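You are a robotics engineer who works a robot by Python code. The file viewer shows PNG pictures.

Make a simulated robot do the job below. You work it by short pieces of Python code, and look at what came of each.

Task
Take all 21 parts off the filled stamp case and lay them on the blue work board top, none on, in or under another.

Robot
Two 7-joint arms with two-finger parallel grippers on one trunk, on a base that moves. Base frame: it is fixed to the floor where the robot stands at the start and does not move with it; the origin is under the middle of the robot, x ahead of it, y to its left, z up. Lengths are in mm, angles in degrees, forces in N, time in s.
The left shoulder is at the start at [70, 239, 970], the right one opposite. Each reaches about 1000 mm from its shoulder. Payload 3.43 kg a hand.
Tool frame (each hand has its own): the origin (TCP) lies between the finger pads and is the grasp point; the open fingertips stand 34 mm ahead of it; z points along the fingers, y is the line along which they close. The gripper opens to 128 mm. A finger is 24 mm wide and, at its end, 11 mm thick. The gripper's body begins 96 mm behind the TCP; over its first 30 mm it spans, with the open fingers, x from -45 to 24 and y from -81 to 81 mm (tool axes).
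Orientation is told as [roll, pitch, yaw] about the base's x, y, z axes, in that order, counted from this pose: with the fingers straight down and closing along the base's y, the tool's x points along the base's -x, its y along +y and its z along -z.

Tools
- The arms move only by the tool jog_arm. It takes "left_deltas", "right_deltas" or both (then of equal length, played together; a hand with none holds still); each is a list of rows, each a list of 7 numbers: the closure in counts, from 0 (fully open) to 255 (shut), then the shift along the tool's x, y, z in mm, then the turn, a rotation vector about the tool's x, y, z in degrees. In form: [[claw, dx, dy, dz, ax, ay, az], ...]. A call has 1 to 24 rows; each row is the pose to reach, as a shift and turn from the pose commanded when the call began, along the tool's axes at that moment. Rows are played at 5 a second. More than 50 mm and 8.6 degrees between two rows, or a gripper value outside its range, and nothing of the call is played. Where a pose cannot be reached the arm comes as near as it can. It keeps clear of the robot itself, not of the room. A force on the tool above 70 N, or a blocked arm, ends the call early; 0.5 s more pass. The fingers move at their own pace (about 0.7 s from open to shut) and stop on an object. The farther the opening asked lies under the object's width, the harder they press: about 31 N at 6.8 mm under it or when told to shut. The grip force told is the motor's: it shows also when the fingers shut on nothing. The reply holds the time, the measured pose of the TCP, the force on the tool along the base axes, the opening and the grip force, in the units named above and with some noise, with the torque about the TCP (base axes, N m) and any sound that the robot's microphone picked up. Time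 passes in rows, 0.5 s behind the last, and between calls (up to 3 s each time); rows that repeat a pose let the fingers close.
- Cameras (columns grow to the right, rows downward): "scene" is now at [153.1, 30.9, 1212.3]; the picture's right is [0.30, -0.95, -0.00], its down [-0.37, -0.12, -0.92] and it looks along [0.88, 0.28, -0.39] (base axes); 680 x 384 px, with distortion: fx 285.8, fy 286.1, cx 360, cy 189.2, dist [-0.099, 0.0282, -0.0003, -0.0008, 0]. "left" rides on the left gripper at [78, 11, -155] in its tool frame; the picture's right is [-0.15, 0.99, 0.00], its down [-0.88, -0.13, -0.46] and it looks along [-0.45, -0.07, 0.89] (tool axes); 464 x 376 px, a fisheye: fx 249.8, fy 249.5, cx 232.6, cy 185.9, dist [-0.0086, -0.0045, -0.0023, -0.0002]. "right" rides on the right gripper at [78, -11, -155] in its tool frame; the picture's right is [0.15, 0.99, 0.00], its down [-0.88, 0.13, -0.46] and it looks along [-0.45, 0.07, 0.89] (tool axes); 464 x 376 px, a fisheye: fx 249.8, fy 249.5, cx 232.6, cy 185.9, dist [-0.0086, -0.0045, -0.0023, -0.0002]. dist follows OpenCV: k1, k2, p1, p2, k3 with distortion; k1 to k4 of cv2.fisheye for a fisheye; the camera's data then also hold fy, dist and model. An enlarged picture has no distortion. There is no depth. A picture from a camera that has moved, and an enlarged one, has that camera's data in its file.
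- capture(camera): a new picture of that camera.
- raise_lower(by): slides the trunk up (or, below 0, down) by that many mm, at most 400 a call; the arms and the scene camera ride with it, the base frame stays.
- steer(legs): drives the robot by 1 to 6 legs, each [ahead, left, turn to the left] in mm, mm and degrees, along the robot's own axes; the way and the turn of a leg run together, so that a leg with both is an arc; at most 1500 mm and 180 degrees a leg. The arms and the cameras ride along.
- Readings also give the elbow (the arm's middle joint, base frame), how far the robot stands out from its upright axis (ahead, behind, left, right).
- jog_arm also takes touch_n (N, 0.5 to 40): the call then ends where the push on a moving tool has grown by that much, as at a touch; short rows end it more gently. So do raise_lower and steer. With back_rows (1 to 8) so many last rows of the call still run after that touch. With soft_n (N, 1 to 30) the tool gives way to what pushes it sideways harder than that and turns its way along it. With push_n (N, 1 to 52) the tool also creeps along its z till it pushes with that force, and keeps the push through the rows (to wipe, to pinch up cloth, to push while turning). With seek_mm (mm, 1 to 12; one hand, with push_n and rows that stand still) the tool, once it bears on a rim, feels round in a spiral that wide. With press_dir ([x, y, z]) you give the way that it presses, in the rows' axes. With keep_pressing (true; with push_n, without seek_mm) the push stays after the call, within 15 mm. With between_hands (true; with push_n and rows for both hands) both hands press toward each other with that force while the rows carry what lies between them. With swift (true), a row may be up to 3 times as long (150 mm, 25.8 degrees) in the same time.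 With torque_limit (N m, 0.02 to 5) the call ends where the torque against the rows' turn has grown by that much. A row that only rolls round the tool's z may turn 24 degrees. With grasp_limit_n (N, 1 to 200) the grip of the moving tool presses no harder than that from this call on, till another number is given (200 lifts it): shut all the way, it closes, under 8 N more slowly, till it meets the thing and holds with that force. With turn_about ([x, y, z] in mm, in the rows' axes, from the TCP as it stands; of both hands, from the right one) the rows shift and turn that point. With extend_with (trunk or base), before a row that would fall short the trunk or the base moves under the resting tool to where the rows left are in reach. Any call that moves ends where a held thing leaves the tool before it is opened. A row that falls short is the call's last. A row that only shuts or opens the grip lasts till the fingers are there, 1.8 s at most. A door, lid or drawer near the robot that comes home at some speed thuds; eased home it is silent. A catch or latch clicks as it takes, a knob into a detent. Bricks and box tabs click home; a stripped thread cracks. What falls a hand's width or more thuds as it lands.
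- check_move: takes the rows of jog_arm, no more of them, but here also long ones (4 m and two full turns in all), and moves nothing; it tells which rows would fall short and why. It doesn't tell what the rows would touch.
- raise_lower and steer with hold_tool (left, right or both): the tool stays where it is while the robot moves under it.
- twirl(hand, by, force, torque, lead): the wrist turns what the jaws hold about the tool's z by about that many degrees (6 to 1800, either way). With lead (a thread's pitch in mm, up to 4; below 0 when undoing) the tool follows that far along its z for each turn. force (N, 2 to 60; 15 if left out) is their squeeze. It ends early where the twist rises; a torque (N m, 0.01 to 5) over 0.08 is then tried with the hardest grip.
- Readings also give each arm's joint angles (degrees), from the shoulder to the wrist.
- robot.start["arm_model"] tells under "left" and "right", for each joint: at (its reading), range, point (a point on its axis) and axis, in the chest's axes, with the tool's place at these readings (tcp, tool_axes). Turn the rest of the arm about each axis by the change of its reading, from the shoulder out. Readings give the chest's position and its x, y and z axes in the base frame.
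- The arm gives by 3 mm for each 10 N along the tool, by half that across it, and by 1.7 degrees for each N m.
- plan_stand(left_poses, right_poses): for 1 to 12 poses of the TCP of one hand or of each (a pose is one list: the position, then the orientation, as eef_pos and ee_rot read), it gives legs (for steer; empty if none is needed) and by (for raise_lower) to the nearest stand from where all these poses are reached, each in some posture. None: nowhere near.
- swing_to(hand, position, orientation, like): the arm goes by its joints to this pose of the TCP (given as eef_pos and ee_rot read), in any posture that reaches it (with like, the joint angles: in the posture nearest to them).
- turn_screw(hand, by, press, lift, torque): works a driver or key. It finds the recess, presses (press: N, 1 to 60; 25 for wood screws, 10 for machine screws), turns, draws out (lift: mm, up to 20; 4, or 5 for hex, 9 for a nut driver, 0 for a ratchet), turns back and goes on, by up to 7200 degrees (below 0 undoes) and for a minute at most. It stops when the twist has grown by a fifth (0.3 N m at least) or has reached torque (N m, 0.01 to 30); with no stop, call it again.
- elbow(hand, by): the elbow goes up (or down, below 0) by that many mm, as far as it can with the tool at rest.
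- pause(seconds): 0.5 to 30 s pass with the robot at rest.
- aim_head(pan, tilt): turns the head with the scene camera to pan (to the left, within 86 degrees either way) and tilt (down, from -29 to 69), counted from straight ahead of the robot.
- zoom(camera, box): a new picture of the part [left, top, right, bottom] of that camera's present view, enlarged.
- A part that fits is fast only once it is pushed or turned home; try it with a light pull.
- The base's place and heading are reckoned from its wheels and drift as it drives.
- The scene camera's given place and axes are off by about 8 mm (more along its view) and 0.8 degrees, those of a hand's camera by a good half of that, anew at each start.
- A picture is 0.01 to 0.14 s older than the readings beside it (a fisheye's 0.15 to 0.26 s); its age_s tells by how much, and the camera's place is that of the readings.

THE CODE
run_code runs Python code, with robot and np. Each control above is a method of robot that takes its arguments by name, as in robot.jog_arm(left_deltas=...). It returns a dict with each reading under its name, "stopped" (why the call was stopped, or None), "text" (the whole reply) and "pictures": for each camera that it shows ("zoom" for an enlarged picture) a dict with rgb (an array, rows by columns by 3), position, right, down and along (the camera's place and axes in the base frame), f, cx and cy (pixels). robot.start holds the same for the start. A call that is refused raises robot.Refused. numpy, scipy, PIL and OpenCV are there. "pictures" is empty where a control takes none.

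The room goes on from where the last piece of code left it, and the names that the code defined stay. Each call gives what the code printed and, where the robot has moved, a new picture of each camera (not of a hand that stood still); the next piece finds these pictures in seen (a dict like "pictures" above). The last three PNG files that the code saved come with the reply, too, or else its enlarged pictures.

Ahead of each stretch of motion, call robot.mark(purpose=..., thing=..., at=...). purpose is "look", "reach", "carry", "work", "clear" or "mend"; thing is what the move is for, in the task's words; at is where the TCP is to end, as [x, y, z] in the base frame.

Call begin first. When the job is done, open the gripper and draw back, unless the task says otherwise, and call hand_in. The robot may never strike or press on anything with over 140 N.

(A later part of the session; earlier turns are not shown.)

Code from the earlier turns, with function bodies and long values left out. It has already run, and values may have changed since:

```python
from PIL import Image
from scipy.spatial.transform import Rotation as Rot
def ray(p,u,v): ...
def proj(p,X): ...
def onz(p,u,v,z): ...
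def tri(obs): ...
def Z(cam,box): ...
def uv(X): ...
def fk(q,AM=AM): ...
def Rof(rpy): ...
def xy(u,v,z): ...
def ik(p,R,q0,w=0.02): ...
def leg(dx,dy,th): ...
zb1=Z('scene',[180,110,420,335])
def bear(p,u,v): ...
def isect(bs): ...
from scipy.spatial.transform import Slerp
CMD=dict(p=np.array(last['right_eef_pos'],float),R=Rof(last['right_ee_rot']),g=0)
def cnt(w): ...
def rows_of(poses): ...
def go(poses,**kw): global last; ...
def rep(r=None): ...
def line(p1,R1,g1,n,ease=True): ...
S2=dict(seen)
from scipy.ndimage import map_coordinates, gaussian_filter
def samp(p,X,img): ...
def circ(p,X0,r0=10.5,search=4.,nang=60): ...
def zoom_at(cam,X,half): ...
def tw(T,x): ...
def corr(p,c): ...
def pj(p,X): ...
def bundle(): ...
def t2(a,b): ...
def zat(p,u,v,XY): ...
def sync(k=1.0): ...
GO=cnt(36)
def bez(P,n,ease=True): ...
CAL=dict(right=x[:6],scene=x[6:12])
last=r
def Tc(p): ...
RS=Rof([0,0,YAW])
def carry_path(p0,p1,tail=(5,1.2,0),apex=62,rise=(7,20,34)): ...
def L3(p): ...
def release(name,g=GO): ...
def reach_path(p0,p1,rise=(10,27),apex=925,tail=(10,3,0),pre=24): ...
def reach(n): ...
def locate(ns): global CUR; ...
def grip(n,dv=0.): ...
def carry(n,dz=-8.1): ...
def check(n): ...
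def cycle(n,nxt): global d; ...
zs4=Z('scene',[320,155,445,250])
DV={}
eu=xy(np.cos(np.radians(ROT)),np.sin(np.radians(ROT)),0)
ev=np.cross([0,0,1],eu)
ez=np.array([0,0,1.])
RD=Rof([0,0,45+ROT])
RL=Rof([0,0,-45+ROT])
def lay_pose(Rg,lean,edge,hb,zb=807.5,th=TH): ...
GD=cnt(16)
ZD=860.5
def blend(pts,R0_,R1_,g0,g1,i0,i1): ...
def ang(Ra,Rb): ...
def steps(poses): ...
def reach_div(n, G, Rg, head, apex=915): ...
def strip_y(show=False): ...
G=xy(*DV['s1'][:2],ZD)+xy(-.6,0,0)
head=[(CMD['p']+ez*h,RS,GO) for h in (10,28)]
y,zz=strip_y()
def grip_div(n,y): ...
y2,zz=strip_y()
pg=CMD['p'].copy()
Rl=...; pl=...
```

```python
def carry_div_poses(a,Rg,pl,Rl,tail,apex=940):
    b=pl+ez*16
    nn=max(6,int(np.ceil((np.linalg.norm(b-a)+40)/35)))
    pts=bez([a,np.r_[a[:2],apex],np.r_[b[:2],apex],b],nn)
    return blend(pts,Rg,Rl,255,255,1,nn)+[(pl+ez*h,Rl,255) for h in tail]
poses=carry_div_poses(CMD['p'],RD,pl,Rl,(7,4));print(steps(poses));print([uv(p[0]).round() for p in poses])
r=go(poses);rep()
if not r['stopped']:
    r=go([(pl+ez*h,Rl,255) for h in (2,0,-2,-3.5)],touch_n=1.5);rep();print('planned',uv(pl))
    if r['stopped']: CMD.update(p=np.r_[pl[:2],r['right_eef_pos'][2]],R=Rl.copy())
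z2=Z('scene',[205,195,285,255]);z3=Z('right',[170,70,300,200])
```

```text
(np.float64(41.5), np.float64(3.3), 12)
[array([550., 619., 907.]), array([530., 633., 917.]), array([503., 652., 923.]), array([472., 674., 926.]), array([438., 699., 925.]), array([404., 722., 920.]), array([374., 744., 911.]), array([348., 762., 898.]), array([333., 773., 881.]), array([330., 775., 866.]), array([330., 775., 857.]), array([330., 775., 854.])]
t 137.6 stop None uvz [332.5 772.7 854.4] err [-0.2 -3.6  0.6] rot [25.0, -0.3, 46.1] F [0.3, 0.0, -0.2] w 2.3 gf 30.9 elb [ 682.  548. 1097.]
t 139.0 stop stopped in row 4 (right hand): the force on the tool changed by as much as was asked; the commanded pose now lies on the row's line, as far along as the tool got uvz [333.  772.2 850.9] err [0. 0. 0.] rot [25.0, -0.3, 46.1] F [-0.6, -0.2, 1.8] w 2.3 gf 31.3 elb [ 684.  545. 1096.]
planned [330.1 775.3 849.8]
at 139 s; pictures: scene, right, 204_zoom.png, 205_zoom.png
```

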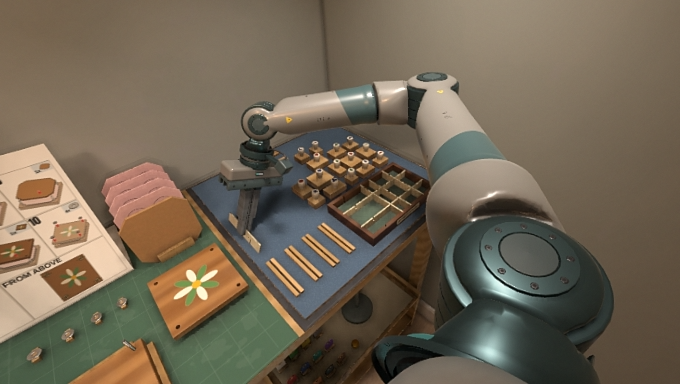

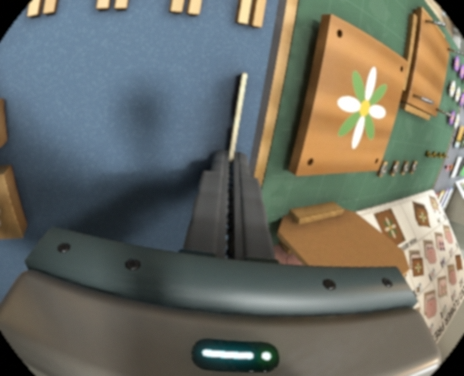

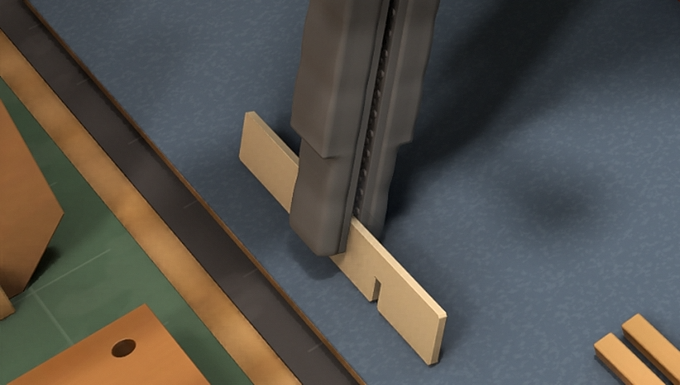

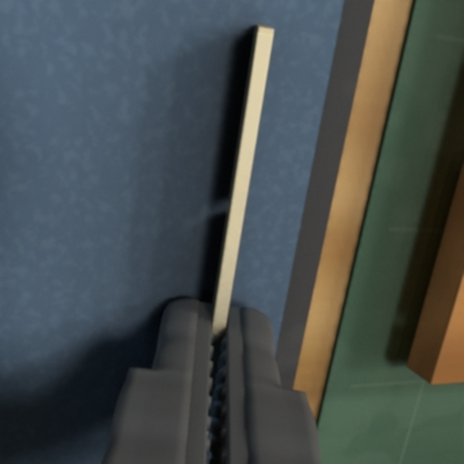

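```python
def ease_off(n,lean):
    p=CMD['p'].copy();R=CMD['R'].copy()
    poses=[(p,R,GD),(p+lean*5+ez*.5,R,GD),(p+lean*12+ez*4,R,GD),(p+lean*18+ez*18,R,GD)]
    robot.mark(purpose='clear',thing=n,at=L3(poses[-1][0]))
    r=go(poses);rep();return r
r=ease_off('first short divider',eu);print([l for l in r['text'].split('\n') if 'sound' in l or 'hear' in l], r.keys())
z2=Z('scene',[205,195,285,255]);z3=Z('right',[170,40,330,200])
```

```text
t 140.5 stop None uvz [349.7 775.1 868.4] err [ 0.7 -1.6 -0.5] rot [25.1, -0.3, 46.1] F [-0.3, -0.3, 0.6] w 16.0 gf 0.1 elb [ 690.  535. 1106.]
[] dict_keys(['stopped', 'text', 't', 'left_eef_pos', 'left_ee_rot', 'left_contact_force', 'left_torque', 'left_grip_width', 'left_finger_force', 'left_joint angles', 'left_elbow', 'right_eef_pos', 'right_ee_rot', 'right_contact_force', 'right_torque', 'right_grip_width', 'right_finger_force', 'right_joint angles', 'right_elbow', "right joints allow a turn about the tool's z of", 'trunk travel left (down, up)', 'robot x, y, heading', 'stands out', 'chest position', 'chest axes', 'head pan, tilt', 'pictures'])
at 141 s; pictures: scene, right, 208_zoom.png, 209_zoom.png
```

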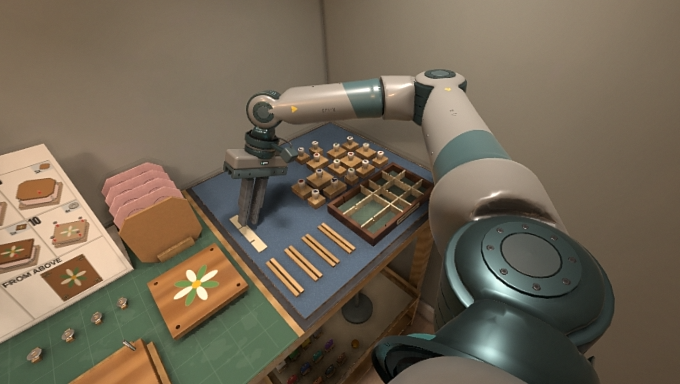

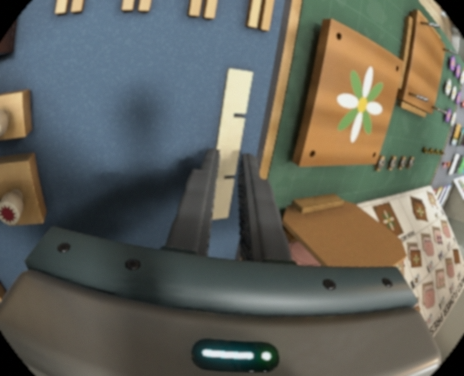

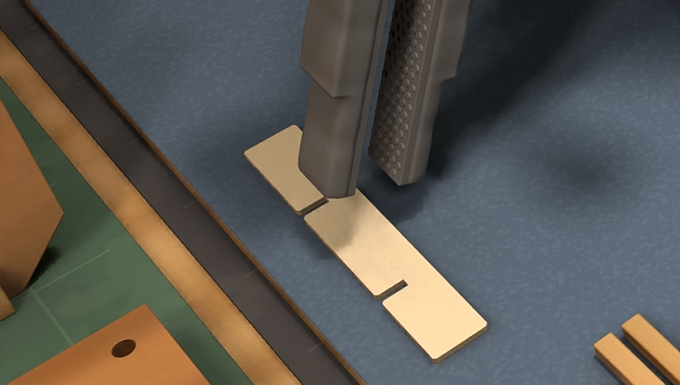

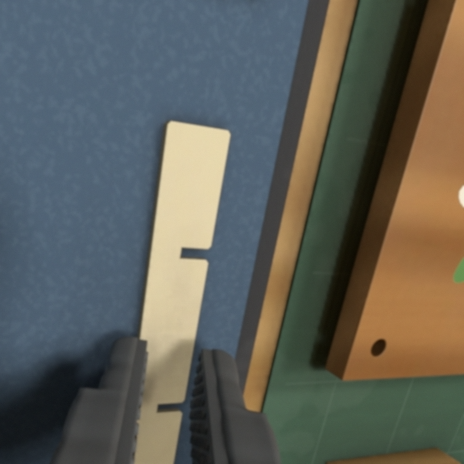

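```python
def to_div(n,G,Rg,lean):
    head=[(CMD['p']+lean*5+ez*17,CMD['R'].copy(),GD)]
    r=reach_div(n,G,Rg,head,apex=930)
    y,zz=strip_y();Image.fromarray(zz['rgb']).save('a.png')
    return (not r['stopped']) and abs(y)<3.5,y
def lay(n,y,Rg,lean,edge,apex=940,off=None):
    if not grip_div(n,y): return False
    if not(1<last['right_grip_width']<4 and np.abs(last['right_contact_force']).max()<5): return False
    pg=CMD['p'].copy();pl,Rl=lay_pose(Rg,lean,edge,12,zb=808.3)
    if off is not None: pl=pl+off
    poses=[(pg+ez*h,Rg,255) for h in (3,10,20,33)]+carry_div_poses(pg+ez*33,Rg,pl,Rl,(6,1.5,0),apex)
    print(steps(poses))
    robot.mark(purpose='carry',thing=n,at=L3(pl))
    r=go(poses);rep()
    if r['stopped'] or not 1<r['right_grip_width']<4 or abs(r['right_contact_force'][2])>10: return False
    ease_off(n,lean);return True
n='second short divider'
ok,y=to_div(n,xy(*DV['s2'][:2],ZD)+xy(-1.2,0,0),RD,eu)
if ok: ok=lay(n,y,RD,eu,(349,776))
print(ok);z2=Z('scene',[215,140,445,270]);Image.fromarray(z2['rgb']).resize((1360,770),Image.LANCZOS).save('b.png')
```

```text
(np.float64(40.7), np.float64(2.7), 15)
t 144.0 stop None uvz [620.8 615.5 856.4] err [ 0.7 -0.3 -4.1] rot [0.1, -0.3, 46.1] F [-0.1, 0.0, -0.5] w 16.0 gf 0.1 elb [ 792.  319. 1118.]
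strip y [1.1 1.1 1.1 1.1 1.1 1.1 0.2] depth 12.5
t 144.4 stop None uvz [620.8 615.7 856.9] err [ 1.6 -0.9 -3.6] rot [0.1, -0.3, 46.1] F [0.1, -0.1, -0.7] w 2.1 gf 31.3 elb [ 791.  318. 1119.]
(np.float64(44.2), np.float64(3.3), 17)
t 148.1 stop None uvz [366.4 776.  851.4] err [-0.7  0.3  0.8] rot [24.9, -0.3, 46.1] F [-0.1, 0.6, -0.5] w 2.1 gf 31.3 elb [ 698.  528. 1098.]
t 149.7 stop None uvz [382.8 778.3 867.2] err [-0.5  2.8 -1.4] rot [25.0, -0.2, 46.0] F [0.0, -0.2, 0.7] w 16.2 gf 0.0 elb [ 706.  519. 1099.]
True
at 150 s; pictures: scene, right, a.png, b.png
```

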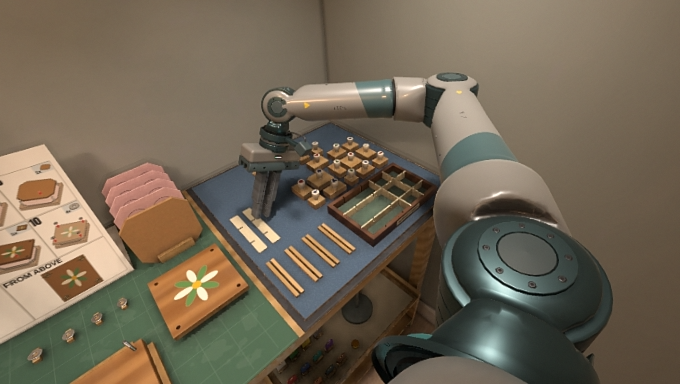

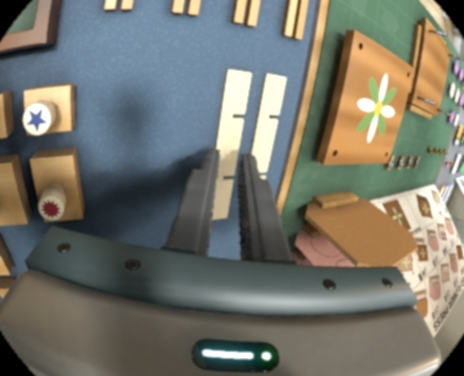

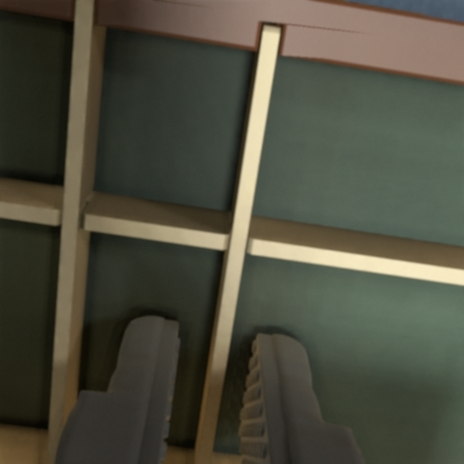

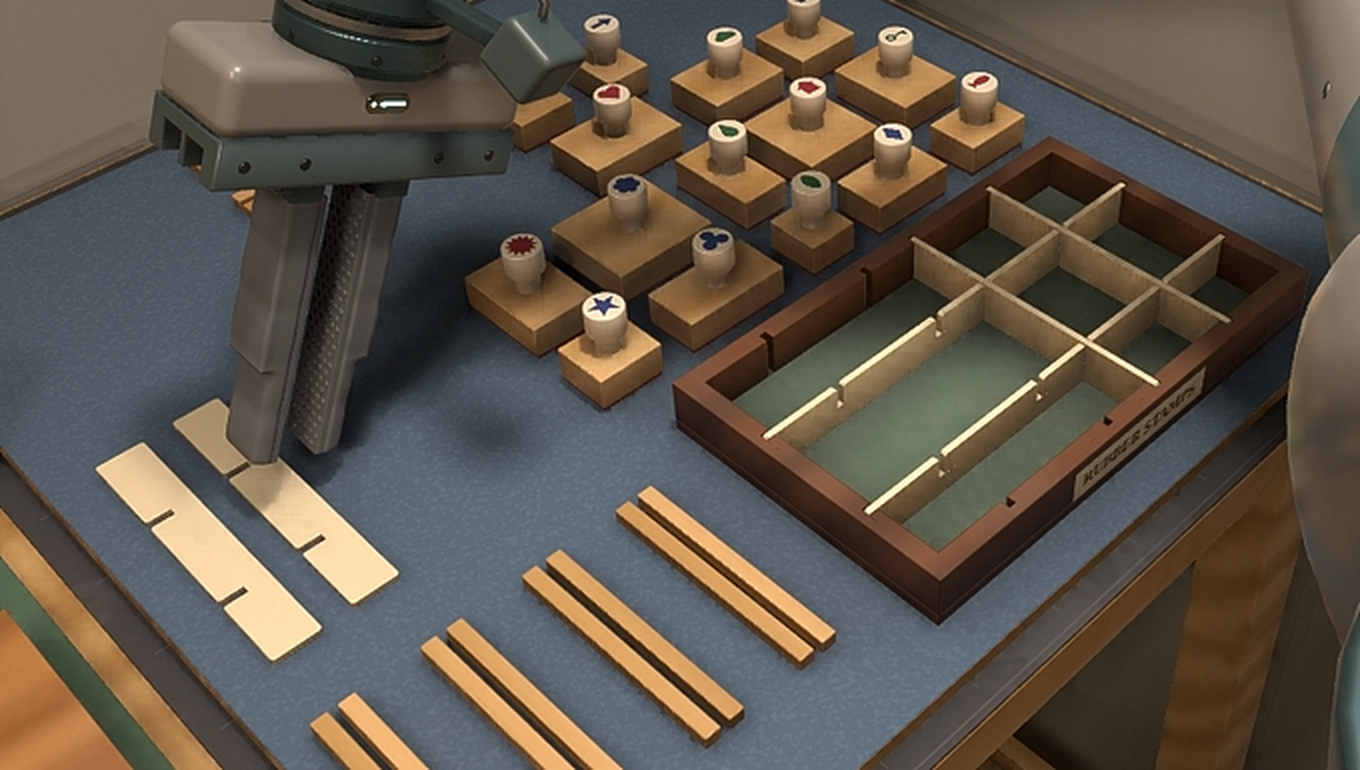

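```python
_go=go
def go(poses,**kw):
    if len(poses)>5:
        c=robot.check_move(right_deltas=rows_of(poses))
        if 'every row is in reach' not in c['text']: raise Exception(c['text'])
    return _go(poses,**kw)
ZD=861.2
for n,k,edge in [('third short divider','s3',(386,777)),('fourth short divider','s4',(423,777.5))]:
    ok,y=to_div(n,xy(*DV[k][:2],ZD)+xy(-1.5,0,0),RD,eu);print(last['right_joint angles'])
    if ok: ok=lay(n,y,RD,eu,edge,apex=945)
    if not ok: break
print(ok);z2=Z('scene',[215,140,445,270]);Image.fromarray(z2['rgb']).resize((1360,770),Image.LANCZOS).save('b.png')
```

```text
(np.float64(43.9), np.float64(2.9), 14)
t 153.0 stop None uvz [654.5 617.  859.4] err [ 2.1 -0.6 -1.8] rot [0.0, -0.4, 46.0] F [-0.1, 0.0, -0.4] w 16.2 gf 0.0 elb [ 794.  308. 1124.]
strip y [2.8 2.8 2.8 2.8 2.8 2.9 1.5] depth 8.2
[87.3, 99.5, -91.3, 117.7, -91.7, 85.8, -151.3]
t 153.7 stop None uvz [652.2 615.8 860.6] err [ 1.6 -1.7 -0.6] rot [0.0, -0.4, 46.0] F [1.4, -2.3, 0.7] w 2.1 gf 30.6 elb [ 795.  307. 1120.]
(np.float64(44.1), np.float64(3.3), 17)
t 157.4 stop None uvz [404.4 776.5 851.8] err [-0.4 -0.8  1.2] rot [25.1, -0.2, 46.3] F [-1.9, 0.9, 4.4] w 2.1 gf 31.3 elb [ 712.  510. 1096.]
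t 158.9 stop None uvz [421.6 777.3 868.5] err [-0.6  0.  -0.1] rot [25.2, -0.1, 46.3] F [-0.8, 0.3, 0.6] w 16.0 gf 0.0 elb [ 718.  498. 1102.]
(np.float64(42.1), np.float64(2.7), 15)
t 162.3 stop None uvz [706.8 617.5 858.6] err [-0.1  1.3 -2.6] rot [-0.1, -0.2, 46.2] F [-0.3, 0.4, 0.6] w 16.0 gf 0.2 elb [ 792.  287. 1128.]
strip y [3.1 3.1 3.1 3.1 3.  1.8 1.8] depth 11.0
[84.7, 101.9, -89.5, 110.9, -90.9, 84.9, -160.6]
t 162.9 stop None uvz [705.2 617.9 859. ] err [ 1.3  0.6 -2.2] rot [-0.1, -0.2, 46.1] F [2.2, -1.3, 0.7] w 2.1 gf 31.2 elb [ 792.  284. 1126.]
(np.float64(42.1), np.float64(2.9), 18)
t 166.9 stop None uvz [439.3 774.7 854.7] err [-3.5 -0.9  4.1] rot [25.7, -1.4, 46.7] F [-6.4, -3.2, 12.3] w 2.7 gf 31.2 elb [ 724.  489. 1094.]
False
at 167 s; pictures: scene, right, a.png, b.png
```

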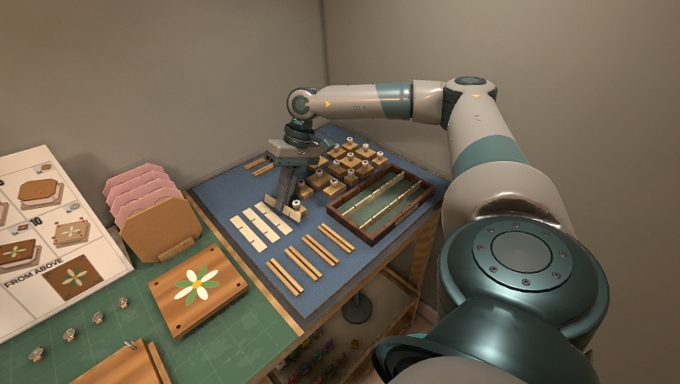

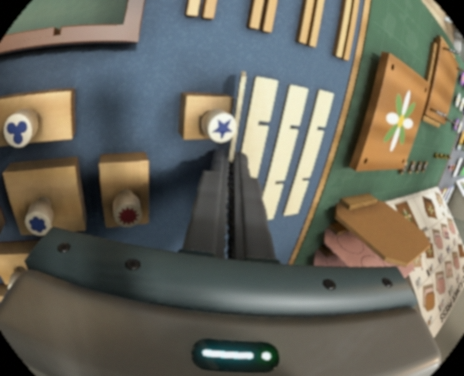

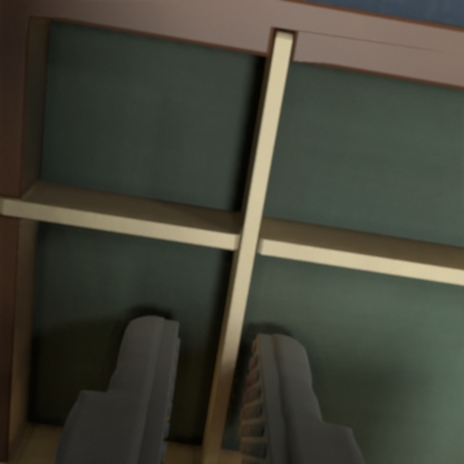

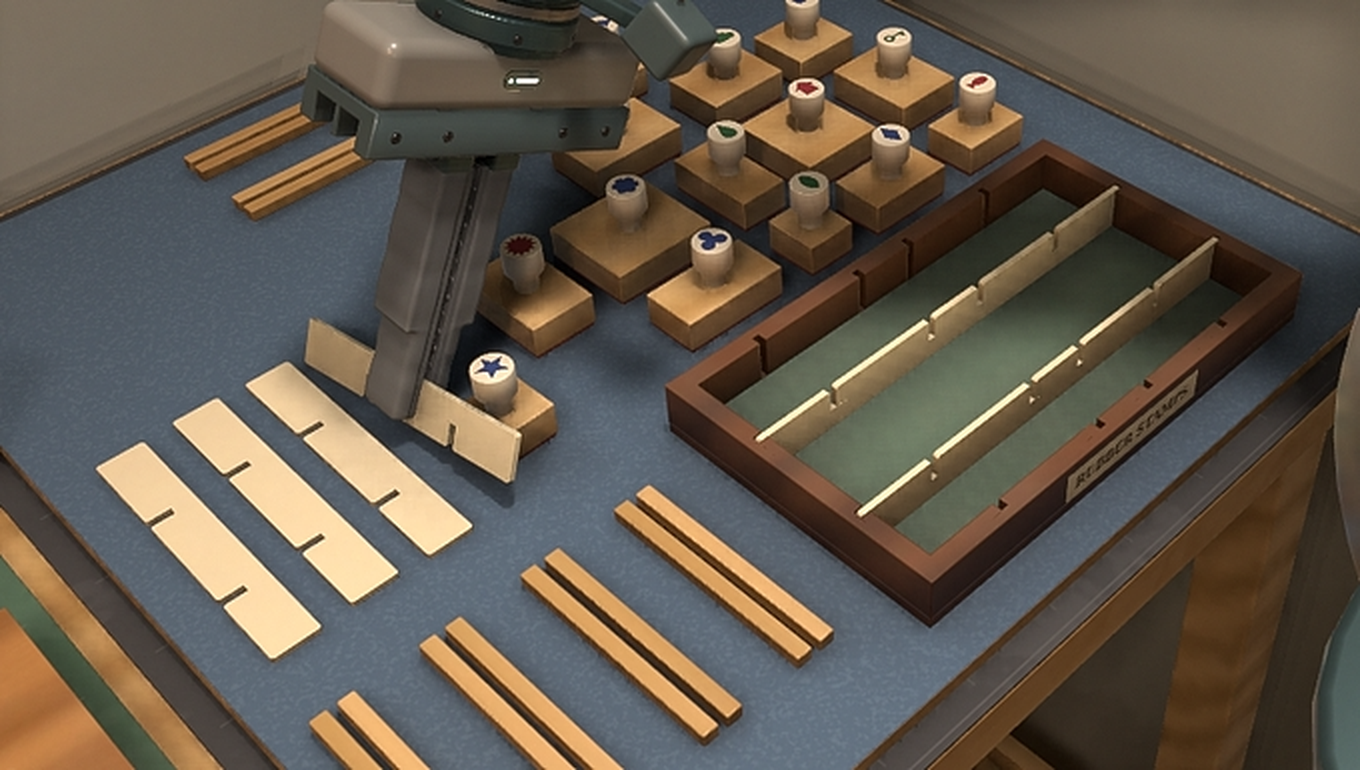

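```python
import glob,os
fs=sorted(glob.glob('*.png'));print(fs[-24:])
CUR=dict(seen)
z3=Z('right',[150,50,310,210]);z4=Z('scene',[255,180,325,232])
rs=[f for f in fs if 'right' in f][-4:];print(rs)
ims=[np.array(Image.open(f).convert('RGB')) for f in rs]
Image.fromarray(np.vstack([np.hstack(ims[:2]),np.hstack(ims[2:])])).resize((1856,1504),Image.LANCZOS).save('c.png')
Image.fromarray(z3['rgb']).resize((928,928),Image.LANCZOS).save('a.png');Image.fromarray(z4['rgb']).resize((1360,770),Image.LANCZOS).save('b.png')
print(last['text'])
```

```text
['a.png', 'b.png']
[]
Traceback (most recent call last):
  File "code41", line 7, in <module>
    Image.fromarray(np.vstack([np.hstack(ims[:2]),np.hstack(ims[2:])])).resize((1856,1504),Image.LANCZOS).save('c.png')
                               ~~~~~~~~~^^^^^^^^^
ValueError: need at least one array to concatenate
at 167 s; pictures: 236_zoom.png, 237_zoom.png
```

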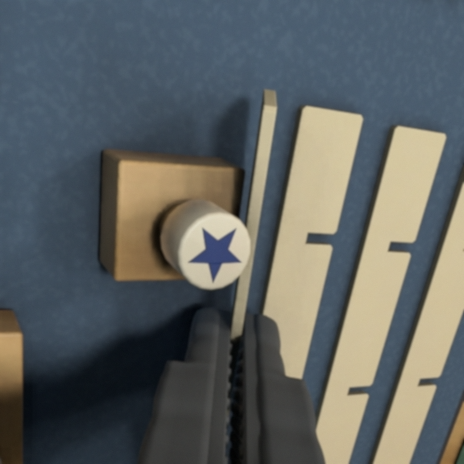

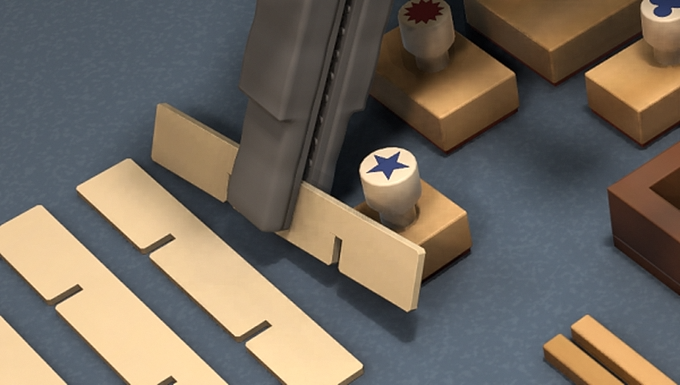

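```python
A=corr(z3,CAL['right']);B=corr(z4,CAL['scene'])
def t3(a,b):
    X,e=tri([(A,*a),(B,*b)]);return uv(X),e
print('star top',t3((213,252),(388,164)))
print('block top near-right',t3((120,159),(468,214)))
print('block top far-right',t3((114,280),(420,178)))
print('block bottom near-right',t3((102,151),(472,250)))
print('strip near end top',t3((268,107),(421,250)))
print('strip near end bottom',t3((271,91),(417,308)))
T=Tc(CUR['right']);print('tcp',uv(T[0]))
for n,q in dict(farend_top=(164,104),farend_bot=(152,158)).items():
    o,d_=ray(B,*q);nrm=T[1][:,1];t=((T[0]-o)@nrm)/(d_@nrm);X=o+d_*t;print(n,uv(X),T[1].T@(X-T[0]))
for n,q in dict(near_top=(421,250),near_bot=(417,308)).items():
    o,d_=ray(B,*q);nrm=T[1][:,1];t=((T[0]-o)@nrm)/(d_@nrm);X=o+d_*t;print(n,uv(X),T[1].T@(X-T[0]))
for n,q in dict(s3a=(303,106),s3b=(362,114),s2a=(395,126),s2b=(446,133)).items(): print(n,uv(onz(A,*q,810.5)))
print('sun corner',uv(onz(A,14,311,828)))
print(last['text'])
```

```text
star top (array([450.4, 737.6, 852.6]), [0.3, 0.3])
block top near-right (array([467.7, 722.6, 827.8]), [0.3, 0.3])
block top far-right (array([467.1, 752.4, 826.1]), [2.0, 2.0])
block bottom near-right (array([467.5, 723.8, 809.5]), [0.4, 0.4])
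strip near end top (array([438.5, 705.1, 844. ]), [0.1, 0.1])
strip near end bottom (array([429.9, 701.2, 826.3]), [1.0, 1.0])
tcp [439.7 775.6 854.3]
farend_top [424.3 846.  828. ] [-70.2  -0.   30.8]
farend_bot [414.4 846.4 807.4] [-70.5  -0.   53.6]
near_top [438.1 704.4 844.8] [71.3 -0.   8.8]
near_bot [429.9 699.5 827.3] [76.4  0.  28.1]
s3a [409.3 704.4 810.5]
s3b [387.9 703.6 810.5]
s2a [374.2 705.2 810.5]
s2b [352.4 704.4 810.5]
sun corner [491.5 762.5 828. ]
t: 166.9
left_eef_pos: [370.7, 710.3, 1217.9]
left_ee_rot: [-0.1, 0.2, 56.5]
left_contact_force: [-0.4, 0.5, 0.9]
left_torque: [0.01, 0.01, -0.01]
left_grip_width: 128.0
left_finger_force: 0.2
left_joint angles: [117.6, 26.7, -88.0, 58.6, 104.6, -114.8, 35.6]
left_elbow: [97.9, 574.1, 1308.4]
right_eef_pos: [858.4, 237.2, 854.7]
right_ee_rot: [25.7, -1.4, 46.7]
right_contact_force: [-6.4, -3.2, 12.3]
right_torque: [0.6, -0.09, 0.28]
right_grip_width: 2.7
right_finger_force: 31.2
right_joint angles: [78.9, 72.7, -84.1, 99.9, -73.2, 70.1, -147.9]
right_elbow: [857.5, -165.9, 1094.1]
right joints allow a turn about the tool's z of: [320.0, -20.0]
trunk travel left (down, up): [-601.0, 339.0]
robot x, y, heading: [200.0, -3.2, 56.2]
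stands out: [746.0, 299.0, 476.0, 711.0]
chest position: [202.2, -1.8, 1122.8]
chest axes: [[0.5525, 0.8335, -0.0019], [-0.8335, 0.5525, 0.0001], [0.0011, 0.0016, 1.0]]
head pan, tilt: [-56.1, 40.0]
at 167 s; pictures: none, as the robot has not moved
```

```python
p0=CMD['p'].copy();Rl=CMD['R'].copy()
robot.mark(purpose='mend',thing='fourth short divider',at=L3(p0-eu*4+ez*62))
r=go([(p0-eu*a+ez*h,Rl,255) for a,h in ((2.5,7),(4,20),(4,42),(4,62))]);rep()
z4=Z('scene',[245,160,330,225]);z5=Z('scene',[235,135,335,200]);z3=Z('right',[150,50,310,210])
Image.fromarray(z3['rgb']).save('a.png');Image.fromarray(z4['rgb']).resize((1360,770),Image.LANCZOS).save('b.png')
A2=corr(S2['right'],CAL['right']);B1=corr(zb1,CAL['scene'])
print('far rail',uv(tri([(A2,419,44),(B1,273,109)])[0]),uv(tri([(A2,407,105),(B1,328,83)])[0]),uv(onz(A2,419,44,814)),uv(onz(A2,407,105,814)))
```

```text
t 168.1 stop None uvz [439.4 778.2 911.4] err [ 2.  -1.3 -1.2] rot [24.8, -0.2, 46.0] F [0.0, 0.2, -0.1] w 2.3 gf 31.2 elb [ 722.  493. 1113.]
far rail [453.3 956.3 814.8] [571.3 958.9 813.7] [454.4 954.4 814. ] [571.6 957.9 814. ]
at 168 s; pictures: scene, right, a.png, b.png
```

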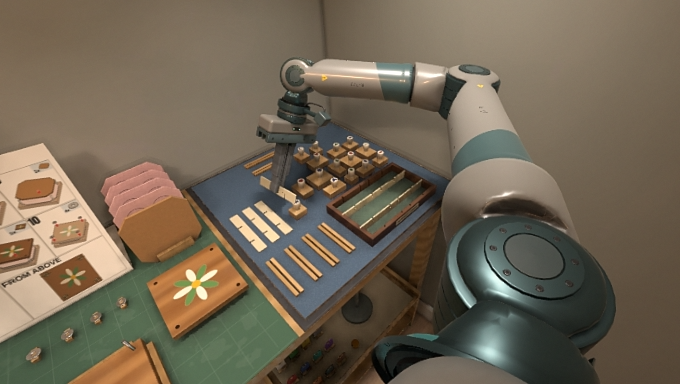

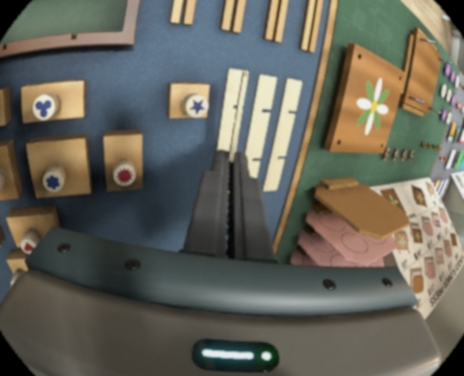

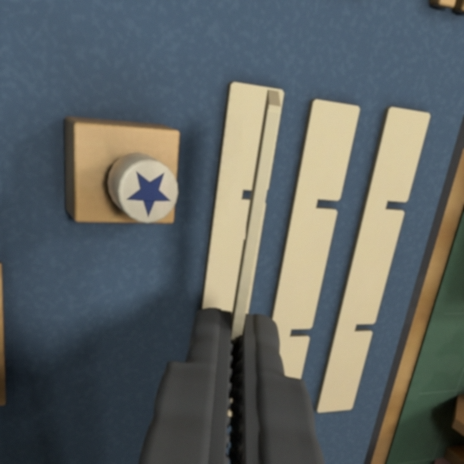

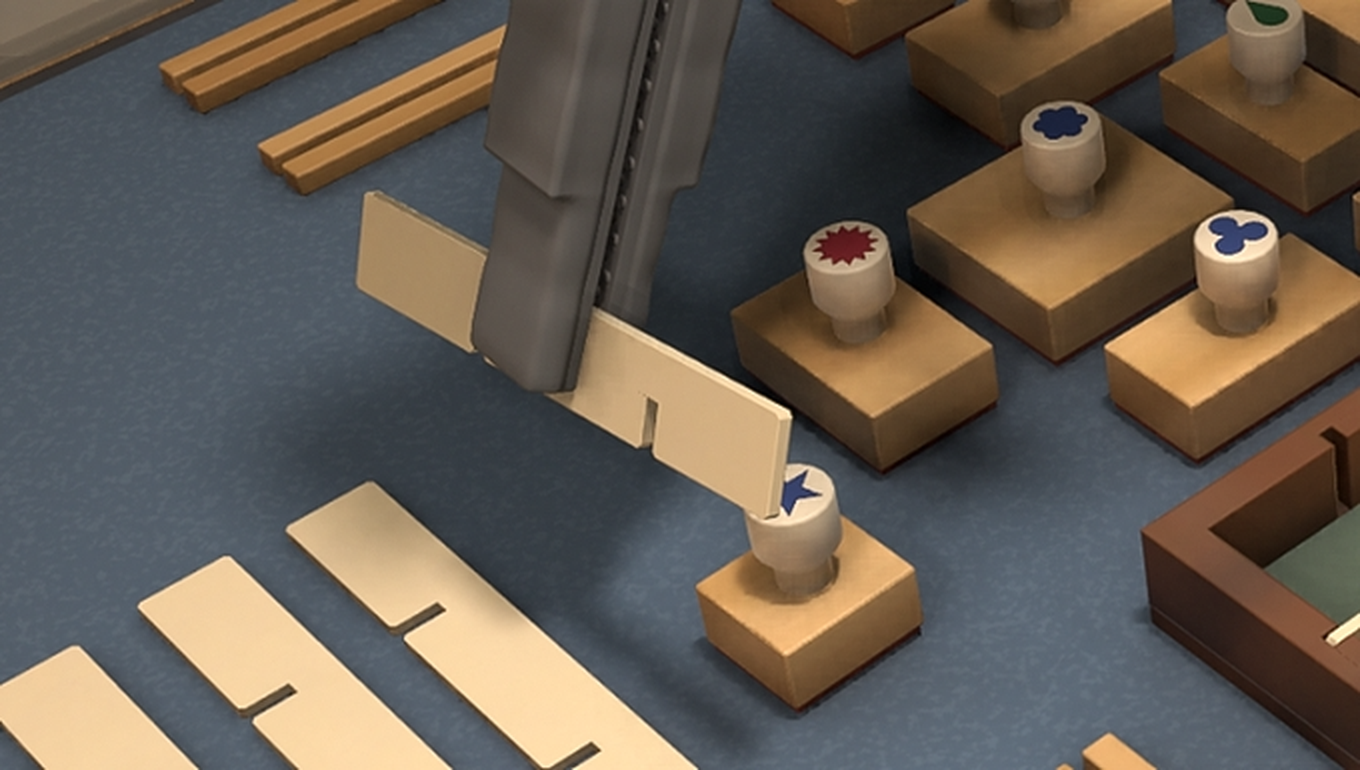

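```python
B=corr(z4,CAL['scene']);T=Tc(seen['right'])
for n,q in dict(far_top=(368,195),far_bot=(358,288),near_top=(782,415),near_bot=(768,516)).items():
    o,d_=ray(B,q[0]/2-.25,q[1]/2-.25);nrm=T[1][:,1];t=((T[0]+nrm*1.5-o)@nrm)/(d_@nrm);X=o+d_*t;print(n,T[1].T@(X-T[0]))
a_=9.3
Rt=Rot.from_rotvec(np.cross(ez,-ev)*np.radians(17)).as_matrix()
Rl=Rt@RL@Rot.from_euler('y',-a_,degrees=True).as_matrix()
pl=xy(496,873,808.3)-Rl@np.array([2.5,0,40.9])+Rt@(ev*1.5)
print(uv(pl),uv(Rl[:,2]*100),uv(Rl@np.array([np.cos(np.radians(a_)),0,-np.sin(np.radians(a_))])*100))
a=CMD['p'];b=pl+ez*52
pts=bez([a,np.r_[a[:2],958],np.r_[b[:2],958],b],14)
poses=blend(pts,CMD['R'],Rl,255,255,0,14)+[(pl+ez*h,Rl,255) for h in (34,18,9,5)]
print(steps(poses))
low=[min(tw((p,R),(x,0,z))[2] for x,z in ((76,28),(-70,54))) for p,R,g in poses];print(np.round(low))
robot.mark(purpose='mend',thing='fourth short divider',at=L3(pl))
r=go(poses);rep()
if not r['stopped'] and abs(r['right_contact_force'][2])<2:
    r=go([(pl+ez*h,Rl,255) for h in (3,1,-1,-3)],touch_n=1.5);rep();print('planned',uv(pl))
    if r['stopped']: CMD.update(p=np.r_[pl[:2],r['right_eef_pos'][2]],R=Rl.copy())
z4=Z('scene',[245,145,345,215]);z3=Z('right',[150,50,310,210])
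```

```text
far_top [-68.5   1.5  29.2]
far_bot [-66.1   1.5  50.5]
near_top [71.8  1.5  8.4]
near_bot [74.5  1.5 29.2]
[492.1 862.4 847.7] [ 15.6  29.2 -94.4] [-100.    -1.9    0. ]
(np.float64(18.0), np.float64(7.9), 18)
[868. 875. 882. 889. 894. 897. 897. 895. 891. 884. 877. 869. 863. 860. 842. 826. 817. 813.]
t 172.2 stop None uvz [491.  863.1 851.2] err [-0.3  1.2 -1.5] rot [17.5, -8.9, -46.7] F [-0.3, 0.9, -0.4] w 2.3 gf 31.2 elb [ 686.  540. 1109.]
t 173.3 stop stopped in row 3 (right hand): the force on the tool changed by as much as was asked; the commanded pose now lies on the row's line, as far along as the tool got uvz [491.9 862.6 849.6] err [0. 0. 0.] rot [17.5, -8.9, -46.7] F [0.0, 1.2, 1.1] w 2.3 gf 30.7 elb [ 686.  540. 1105.]
planned [492.1 862.4 847.7]
at 173 s; pictures: scene, right, 246_zoom.png, 247_zoom.png
```

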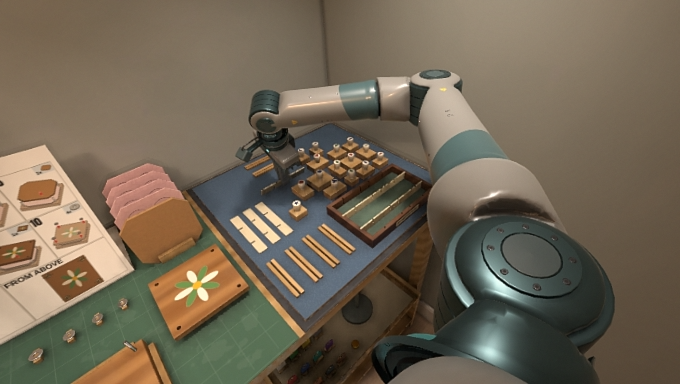

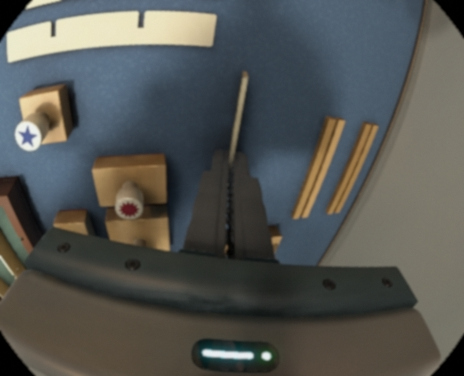

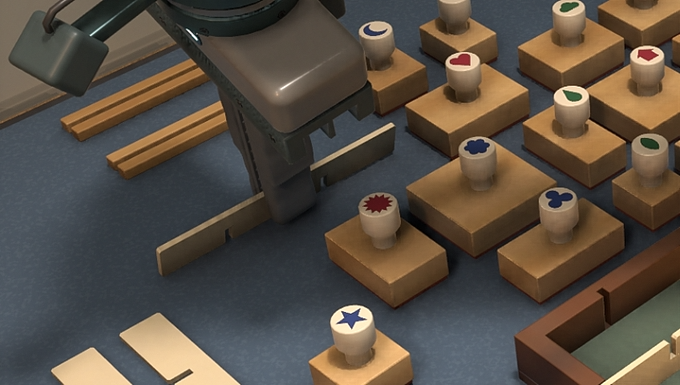

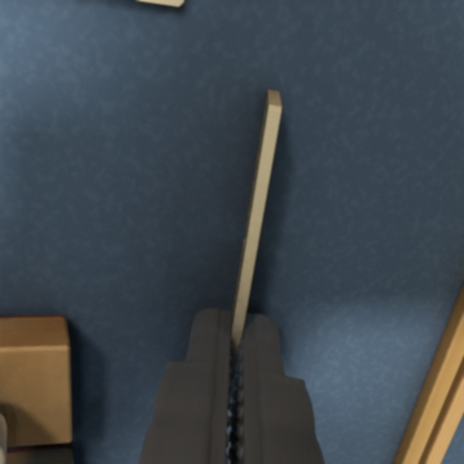

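```python
p=CMD['p'].copy();R=CMD['R'].copy();lean=-ev
poses=[(p+ez*1.2,R,cnt(12)),(p+lean*5+ez*2,R,GD),(p+lean*12+ez*5,R,GD),(p+lean*17+ez*20,R,GD)]
robot.mark(purpose='clear',thing='fourth short divider',at=L3(poses[-1][0]))
r=go(poses);rep()
zs5=Z('scene',[320,155,445,250]);z4=Z('scene',[225,140,345,240])
Image.fromarray(zs5['rgb']).resize((1360,770),Image.LANCZOS).save('b.png');Image.fromarray(z4['rgb']).resize((1360,770),Image.LANCZOS).save('a.png')
```

```text
t 174.5 stop None uvz [493.8 845.7 871.2] err [ 1.2 -0.8  1.6] rot [17.5, -8.9, -46.7] F [-0.1, 0.0, -0.1] w 16.0 gf 0.1 elb [ 698.  532. 1112.]
at 174 s; pictures: scene, right, b.png, a.png
```

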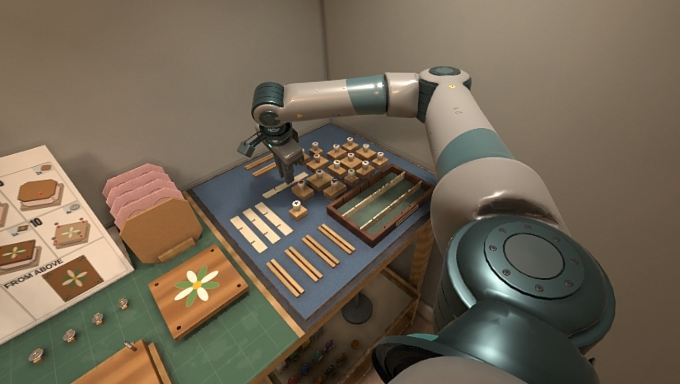

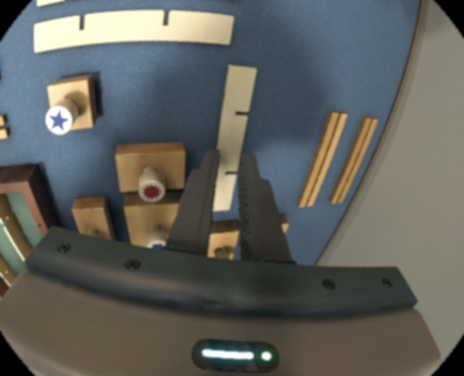

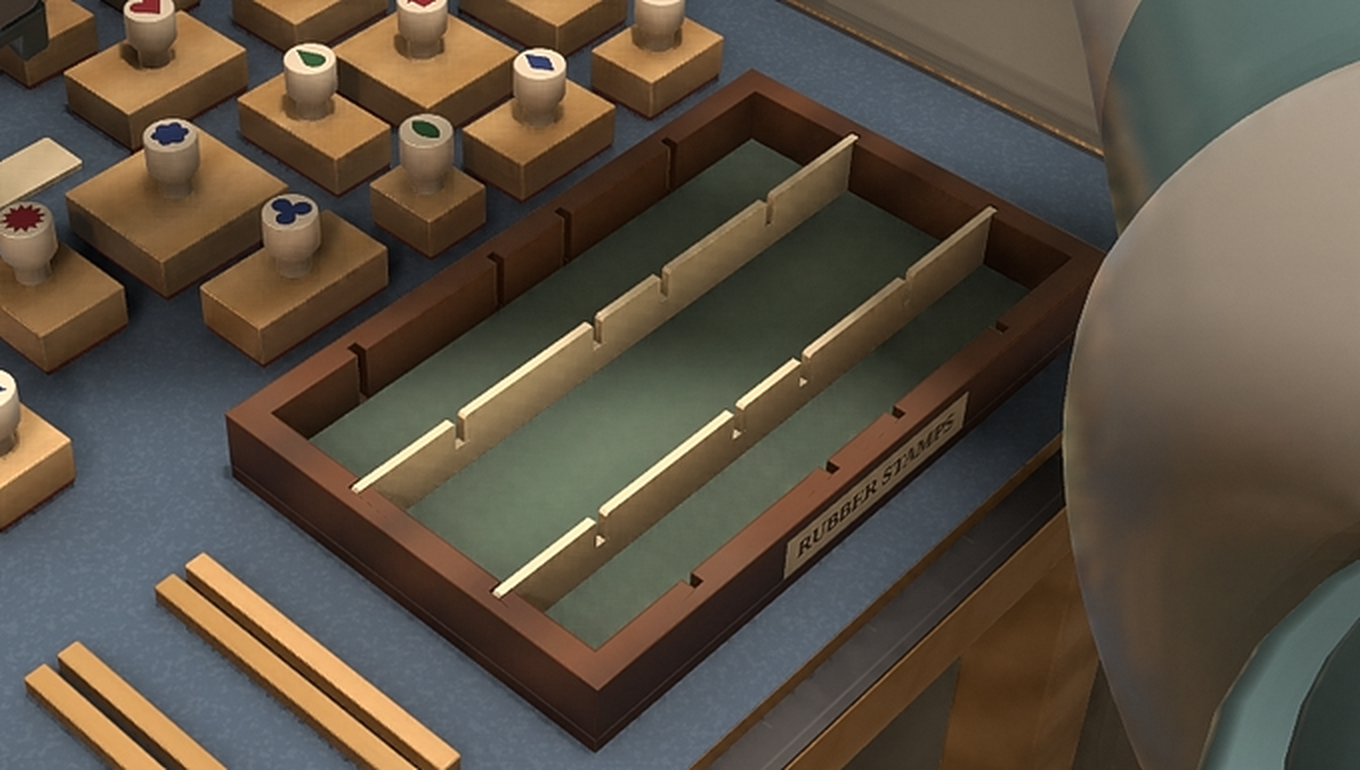

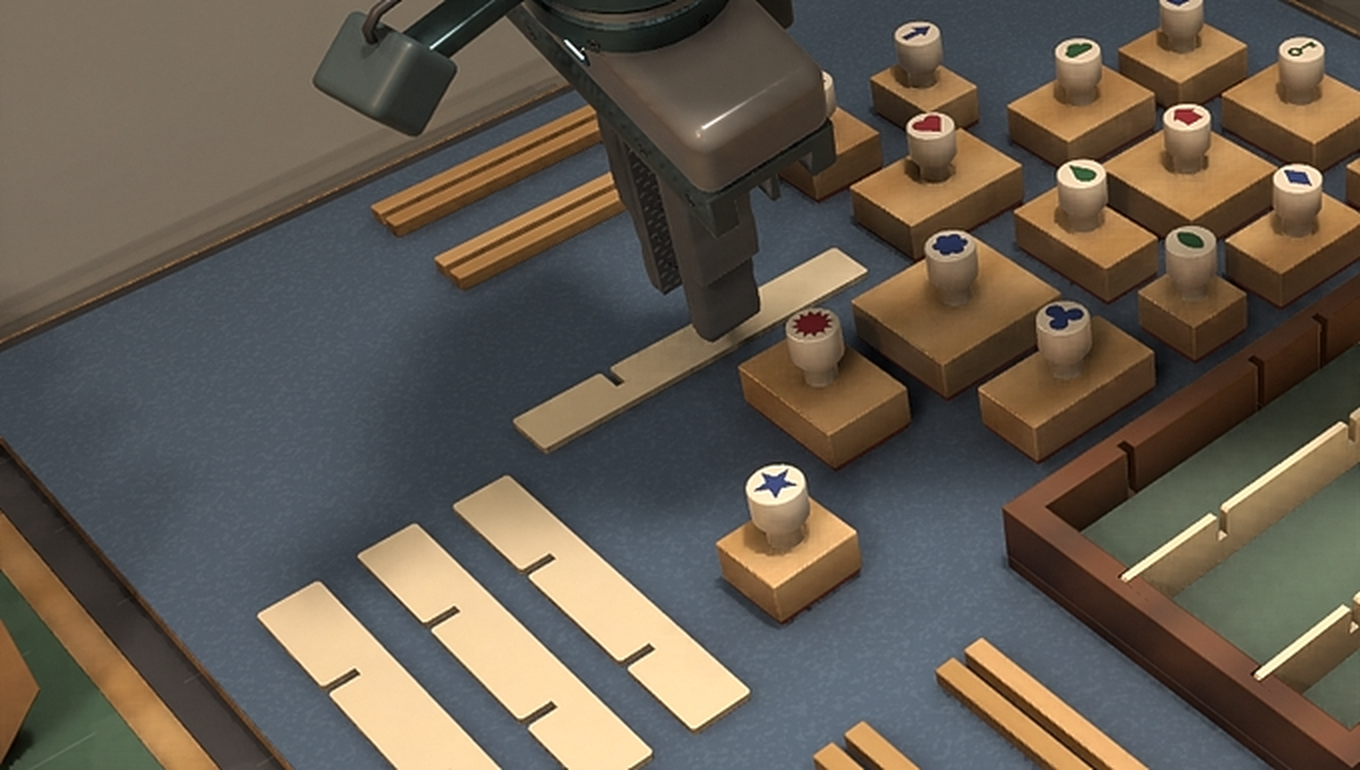

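```python
B=corr(zs5,CAL['scene']);B0=corr(zs4,CAL['scene'])
def oz(Bc,q,z): return uv(onz(Bc,q[0]/2-.25,q[1]/2-.25,z))
print('ref leaf',oz(B,(426,129),851)-oz(B0,(424,119),851))
sh={}
for n,q1,q0 in [('L1l',(497,595),(503,577)),('L1r',(993,209),(1001,195)),('L2l',(356,490),(362,472)),('L2r',(854,137),(862,122))]:
    sh[n]=oz(B,q1,835.5)-oz(B0,q0,835.5);print(n,sh[n])
B4=corr(z4,CAL['scene'])
for n,q in dict(s4fl=(514,421),s4fr=(835,248),s4nl=(545,449),rail=(465,280),s3f=(506,476),s1fl=(258,614),edge=(0,438)).items(): print(n,oz(B4,q,814 if n=='rail' else 810.5))
GL={k:DV[k]+(sh[k+'l']+sh[k+'r'])/2 for k in ('L1','L2')};print(GL)
n='far long divider'
G=xy(GL['L2'][0]+0.5,GL['L2'][1],ZD)
head=[(CMD['p']+ez*20,CMD['R'].copy(),GD)]
r=reach_div(n,G,RL,head,apex=932)
y,zz=strip_y();Image.fromarray(zz['rgb']).save('a.png')
```

```text
ref leaf [ 0.1 -0.4  0. ]
L1l [-3.6 -0.9  0. ]
L1r [-3.7  0.2  0. ]
L2l [-3.9 -1.   0. ]
L2r [-4.5 -0.2  0. ]
s4fl [423.6 872.9 810.5]
s4fr [568.2 874.2 810.5]
s4nl [423.6 851.7 810.5]
rail [451.6 955.5 814. ]
s3f [406.5 849.  810.5]
s1fl [314.3 847.9 810.5]
edge [288.2 995.7 810.5]
{'L1': array([633.7, 581.9, 835.5]), 'L2': array([631.9, 640.5, 835.5])}
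(np.float64(40.6), np.float64(2.5), 13)
t 177.4 stop None uvz [633.6 638.9 860.1] err [-0.3 -2.  -1.1] rot [0.4, -0.1, -44.1] F [0.1, -0.2, 0.3] w 16.0 gf 0.1 elb [ 786.  332. 1130.]
strip y [ 0.2  0.3 -0.1  0.1  0.2  0.1  0.1] depth 8.9
at 177 s; pictures: scene, right, a.png
```

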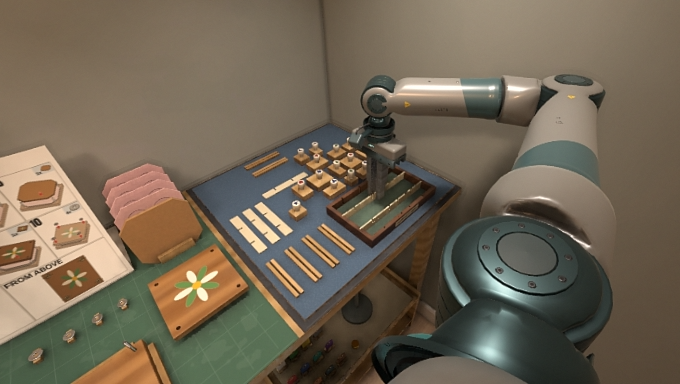

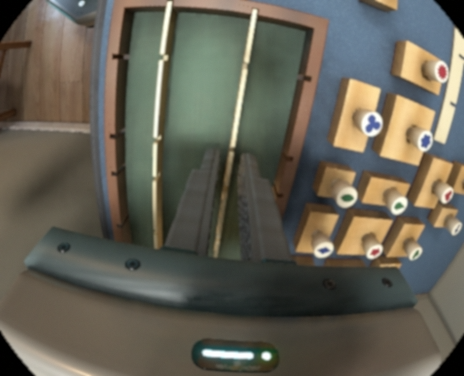

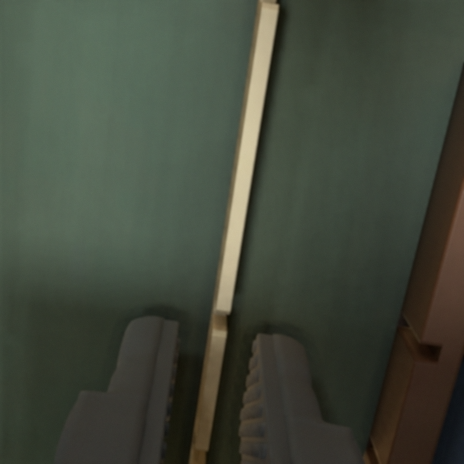

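```python
ok=lay('far long divider',y,RL,-ev,(432,942.5),apex=952)
print(ok);z2=Z('scene',[205,130,445,265]);Image.fromarray(z2['rgb']).resize((1360,770),Image.LANCZOS).save('b.png')
```

```text
t 177.9 stop None uvz [631.8 639.3 861. ] err [-1.3 -0.5 -0.2] rot [0.2, -0.1, -44.0] F [0.9, 0.5, 0.2] w 1.8 gf 30.7 elb [ 786.  332. 1130.]
(np.float64(43.0), np.float64(2.7), 19)
t 182.2 stop None uvz [433.2 923.8 852.1] err [ 0.1 -1.   1.5] rot [25.3, -0.1, -44.0] F [0.5, -0.2, -0.6] w 1.8 gf 31.2 elb [ 660.  569. 1095.]
t 183.7 stop None uvz [432.4 905.5 868.8] err [-0.9 -0.5  0.2] rot [25.3, -0.1, -44.0] F [-1.0, -1.0, -0.2] w 15.6 gf 0.0 elb [ 671.  560. 1099.]
True
at 184 s; pictures: scene, right, b.png
```

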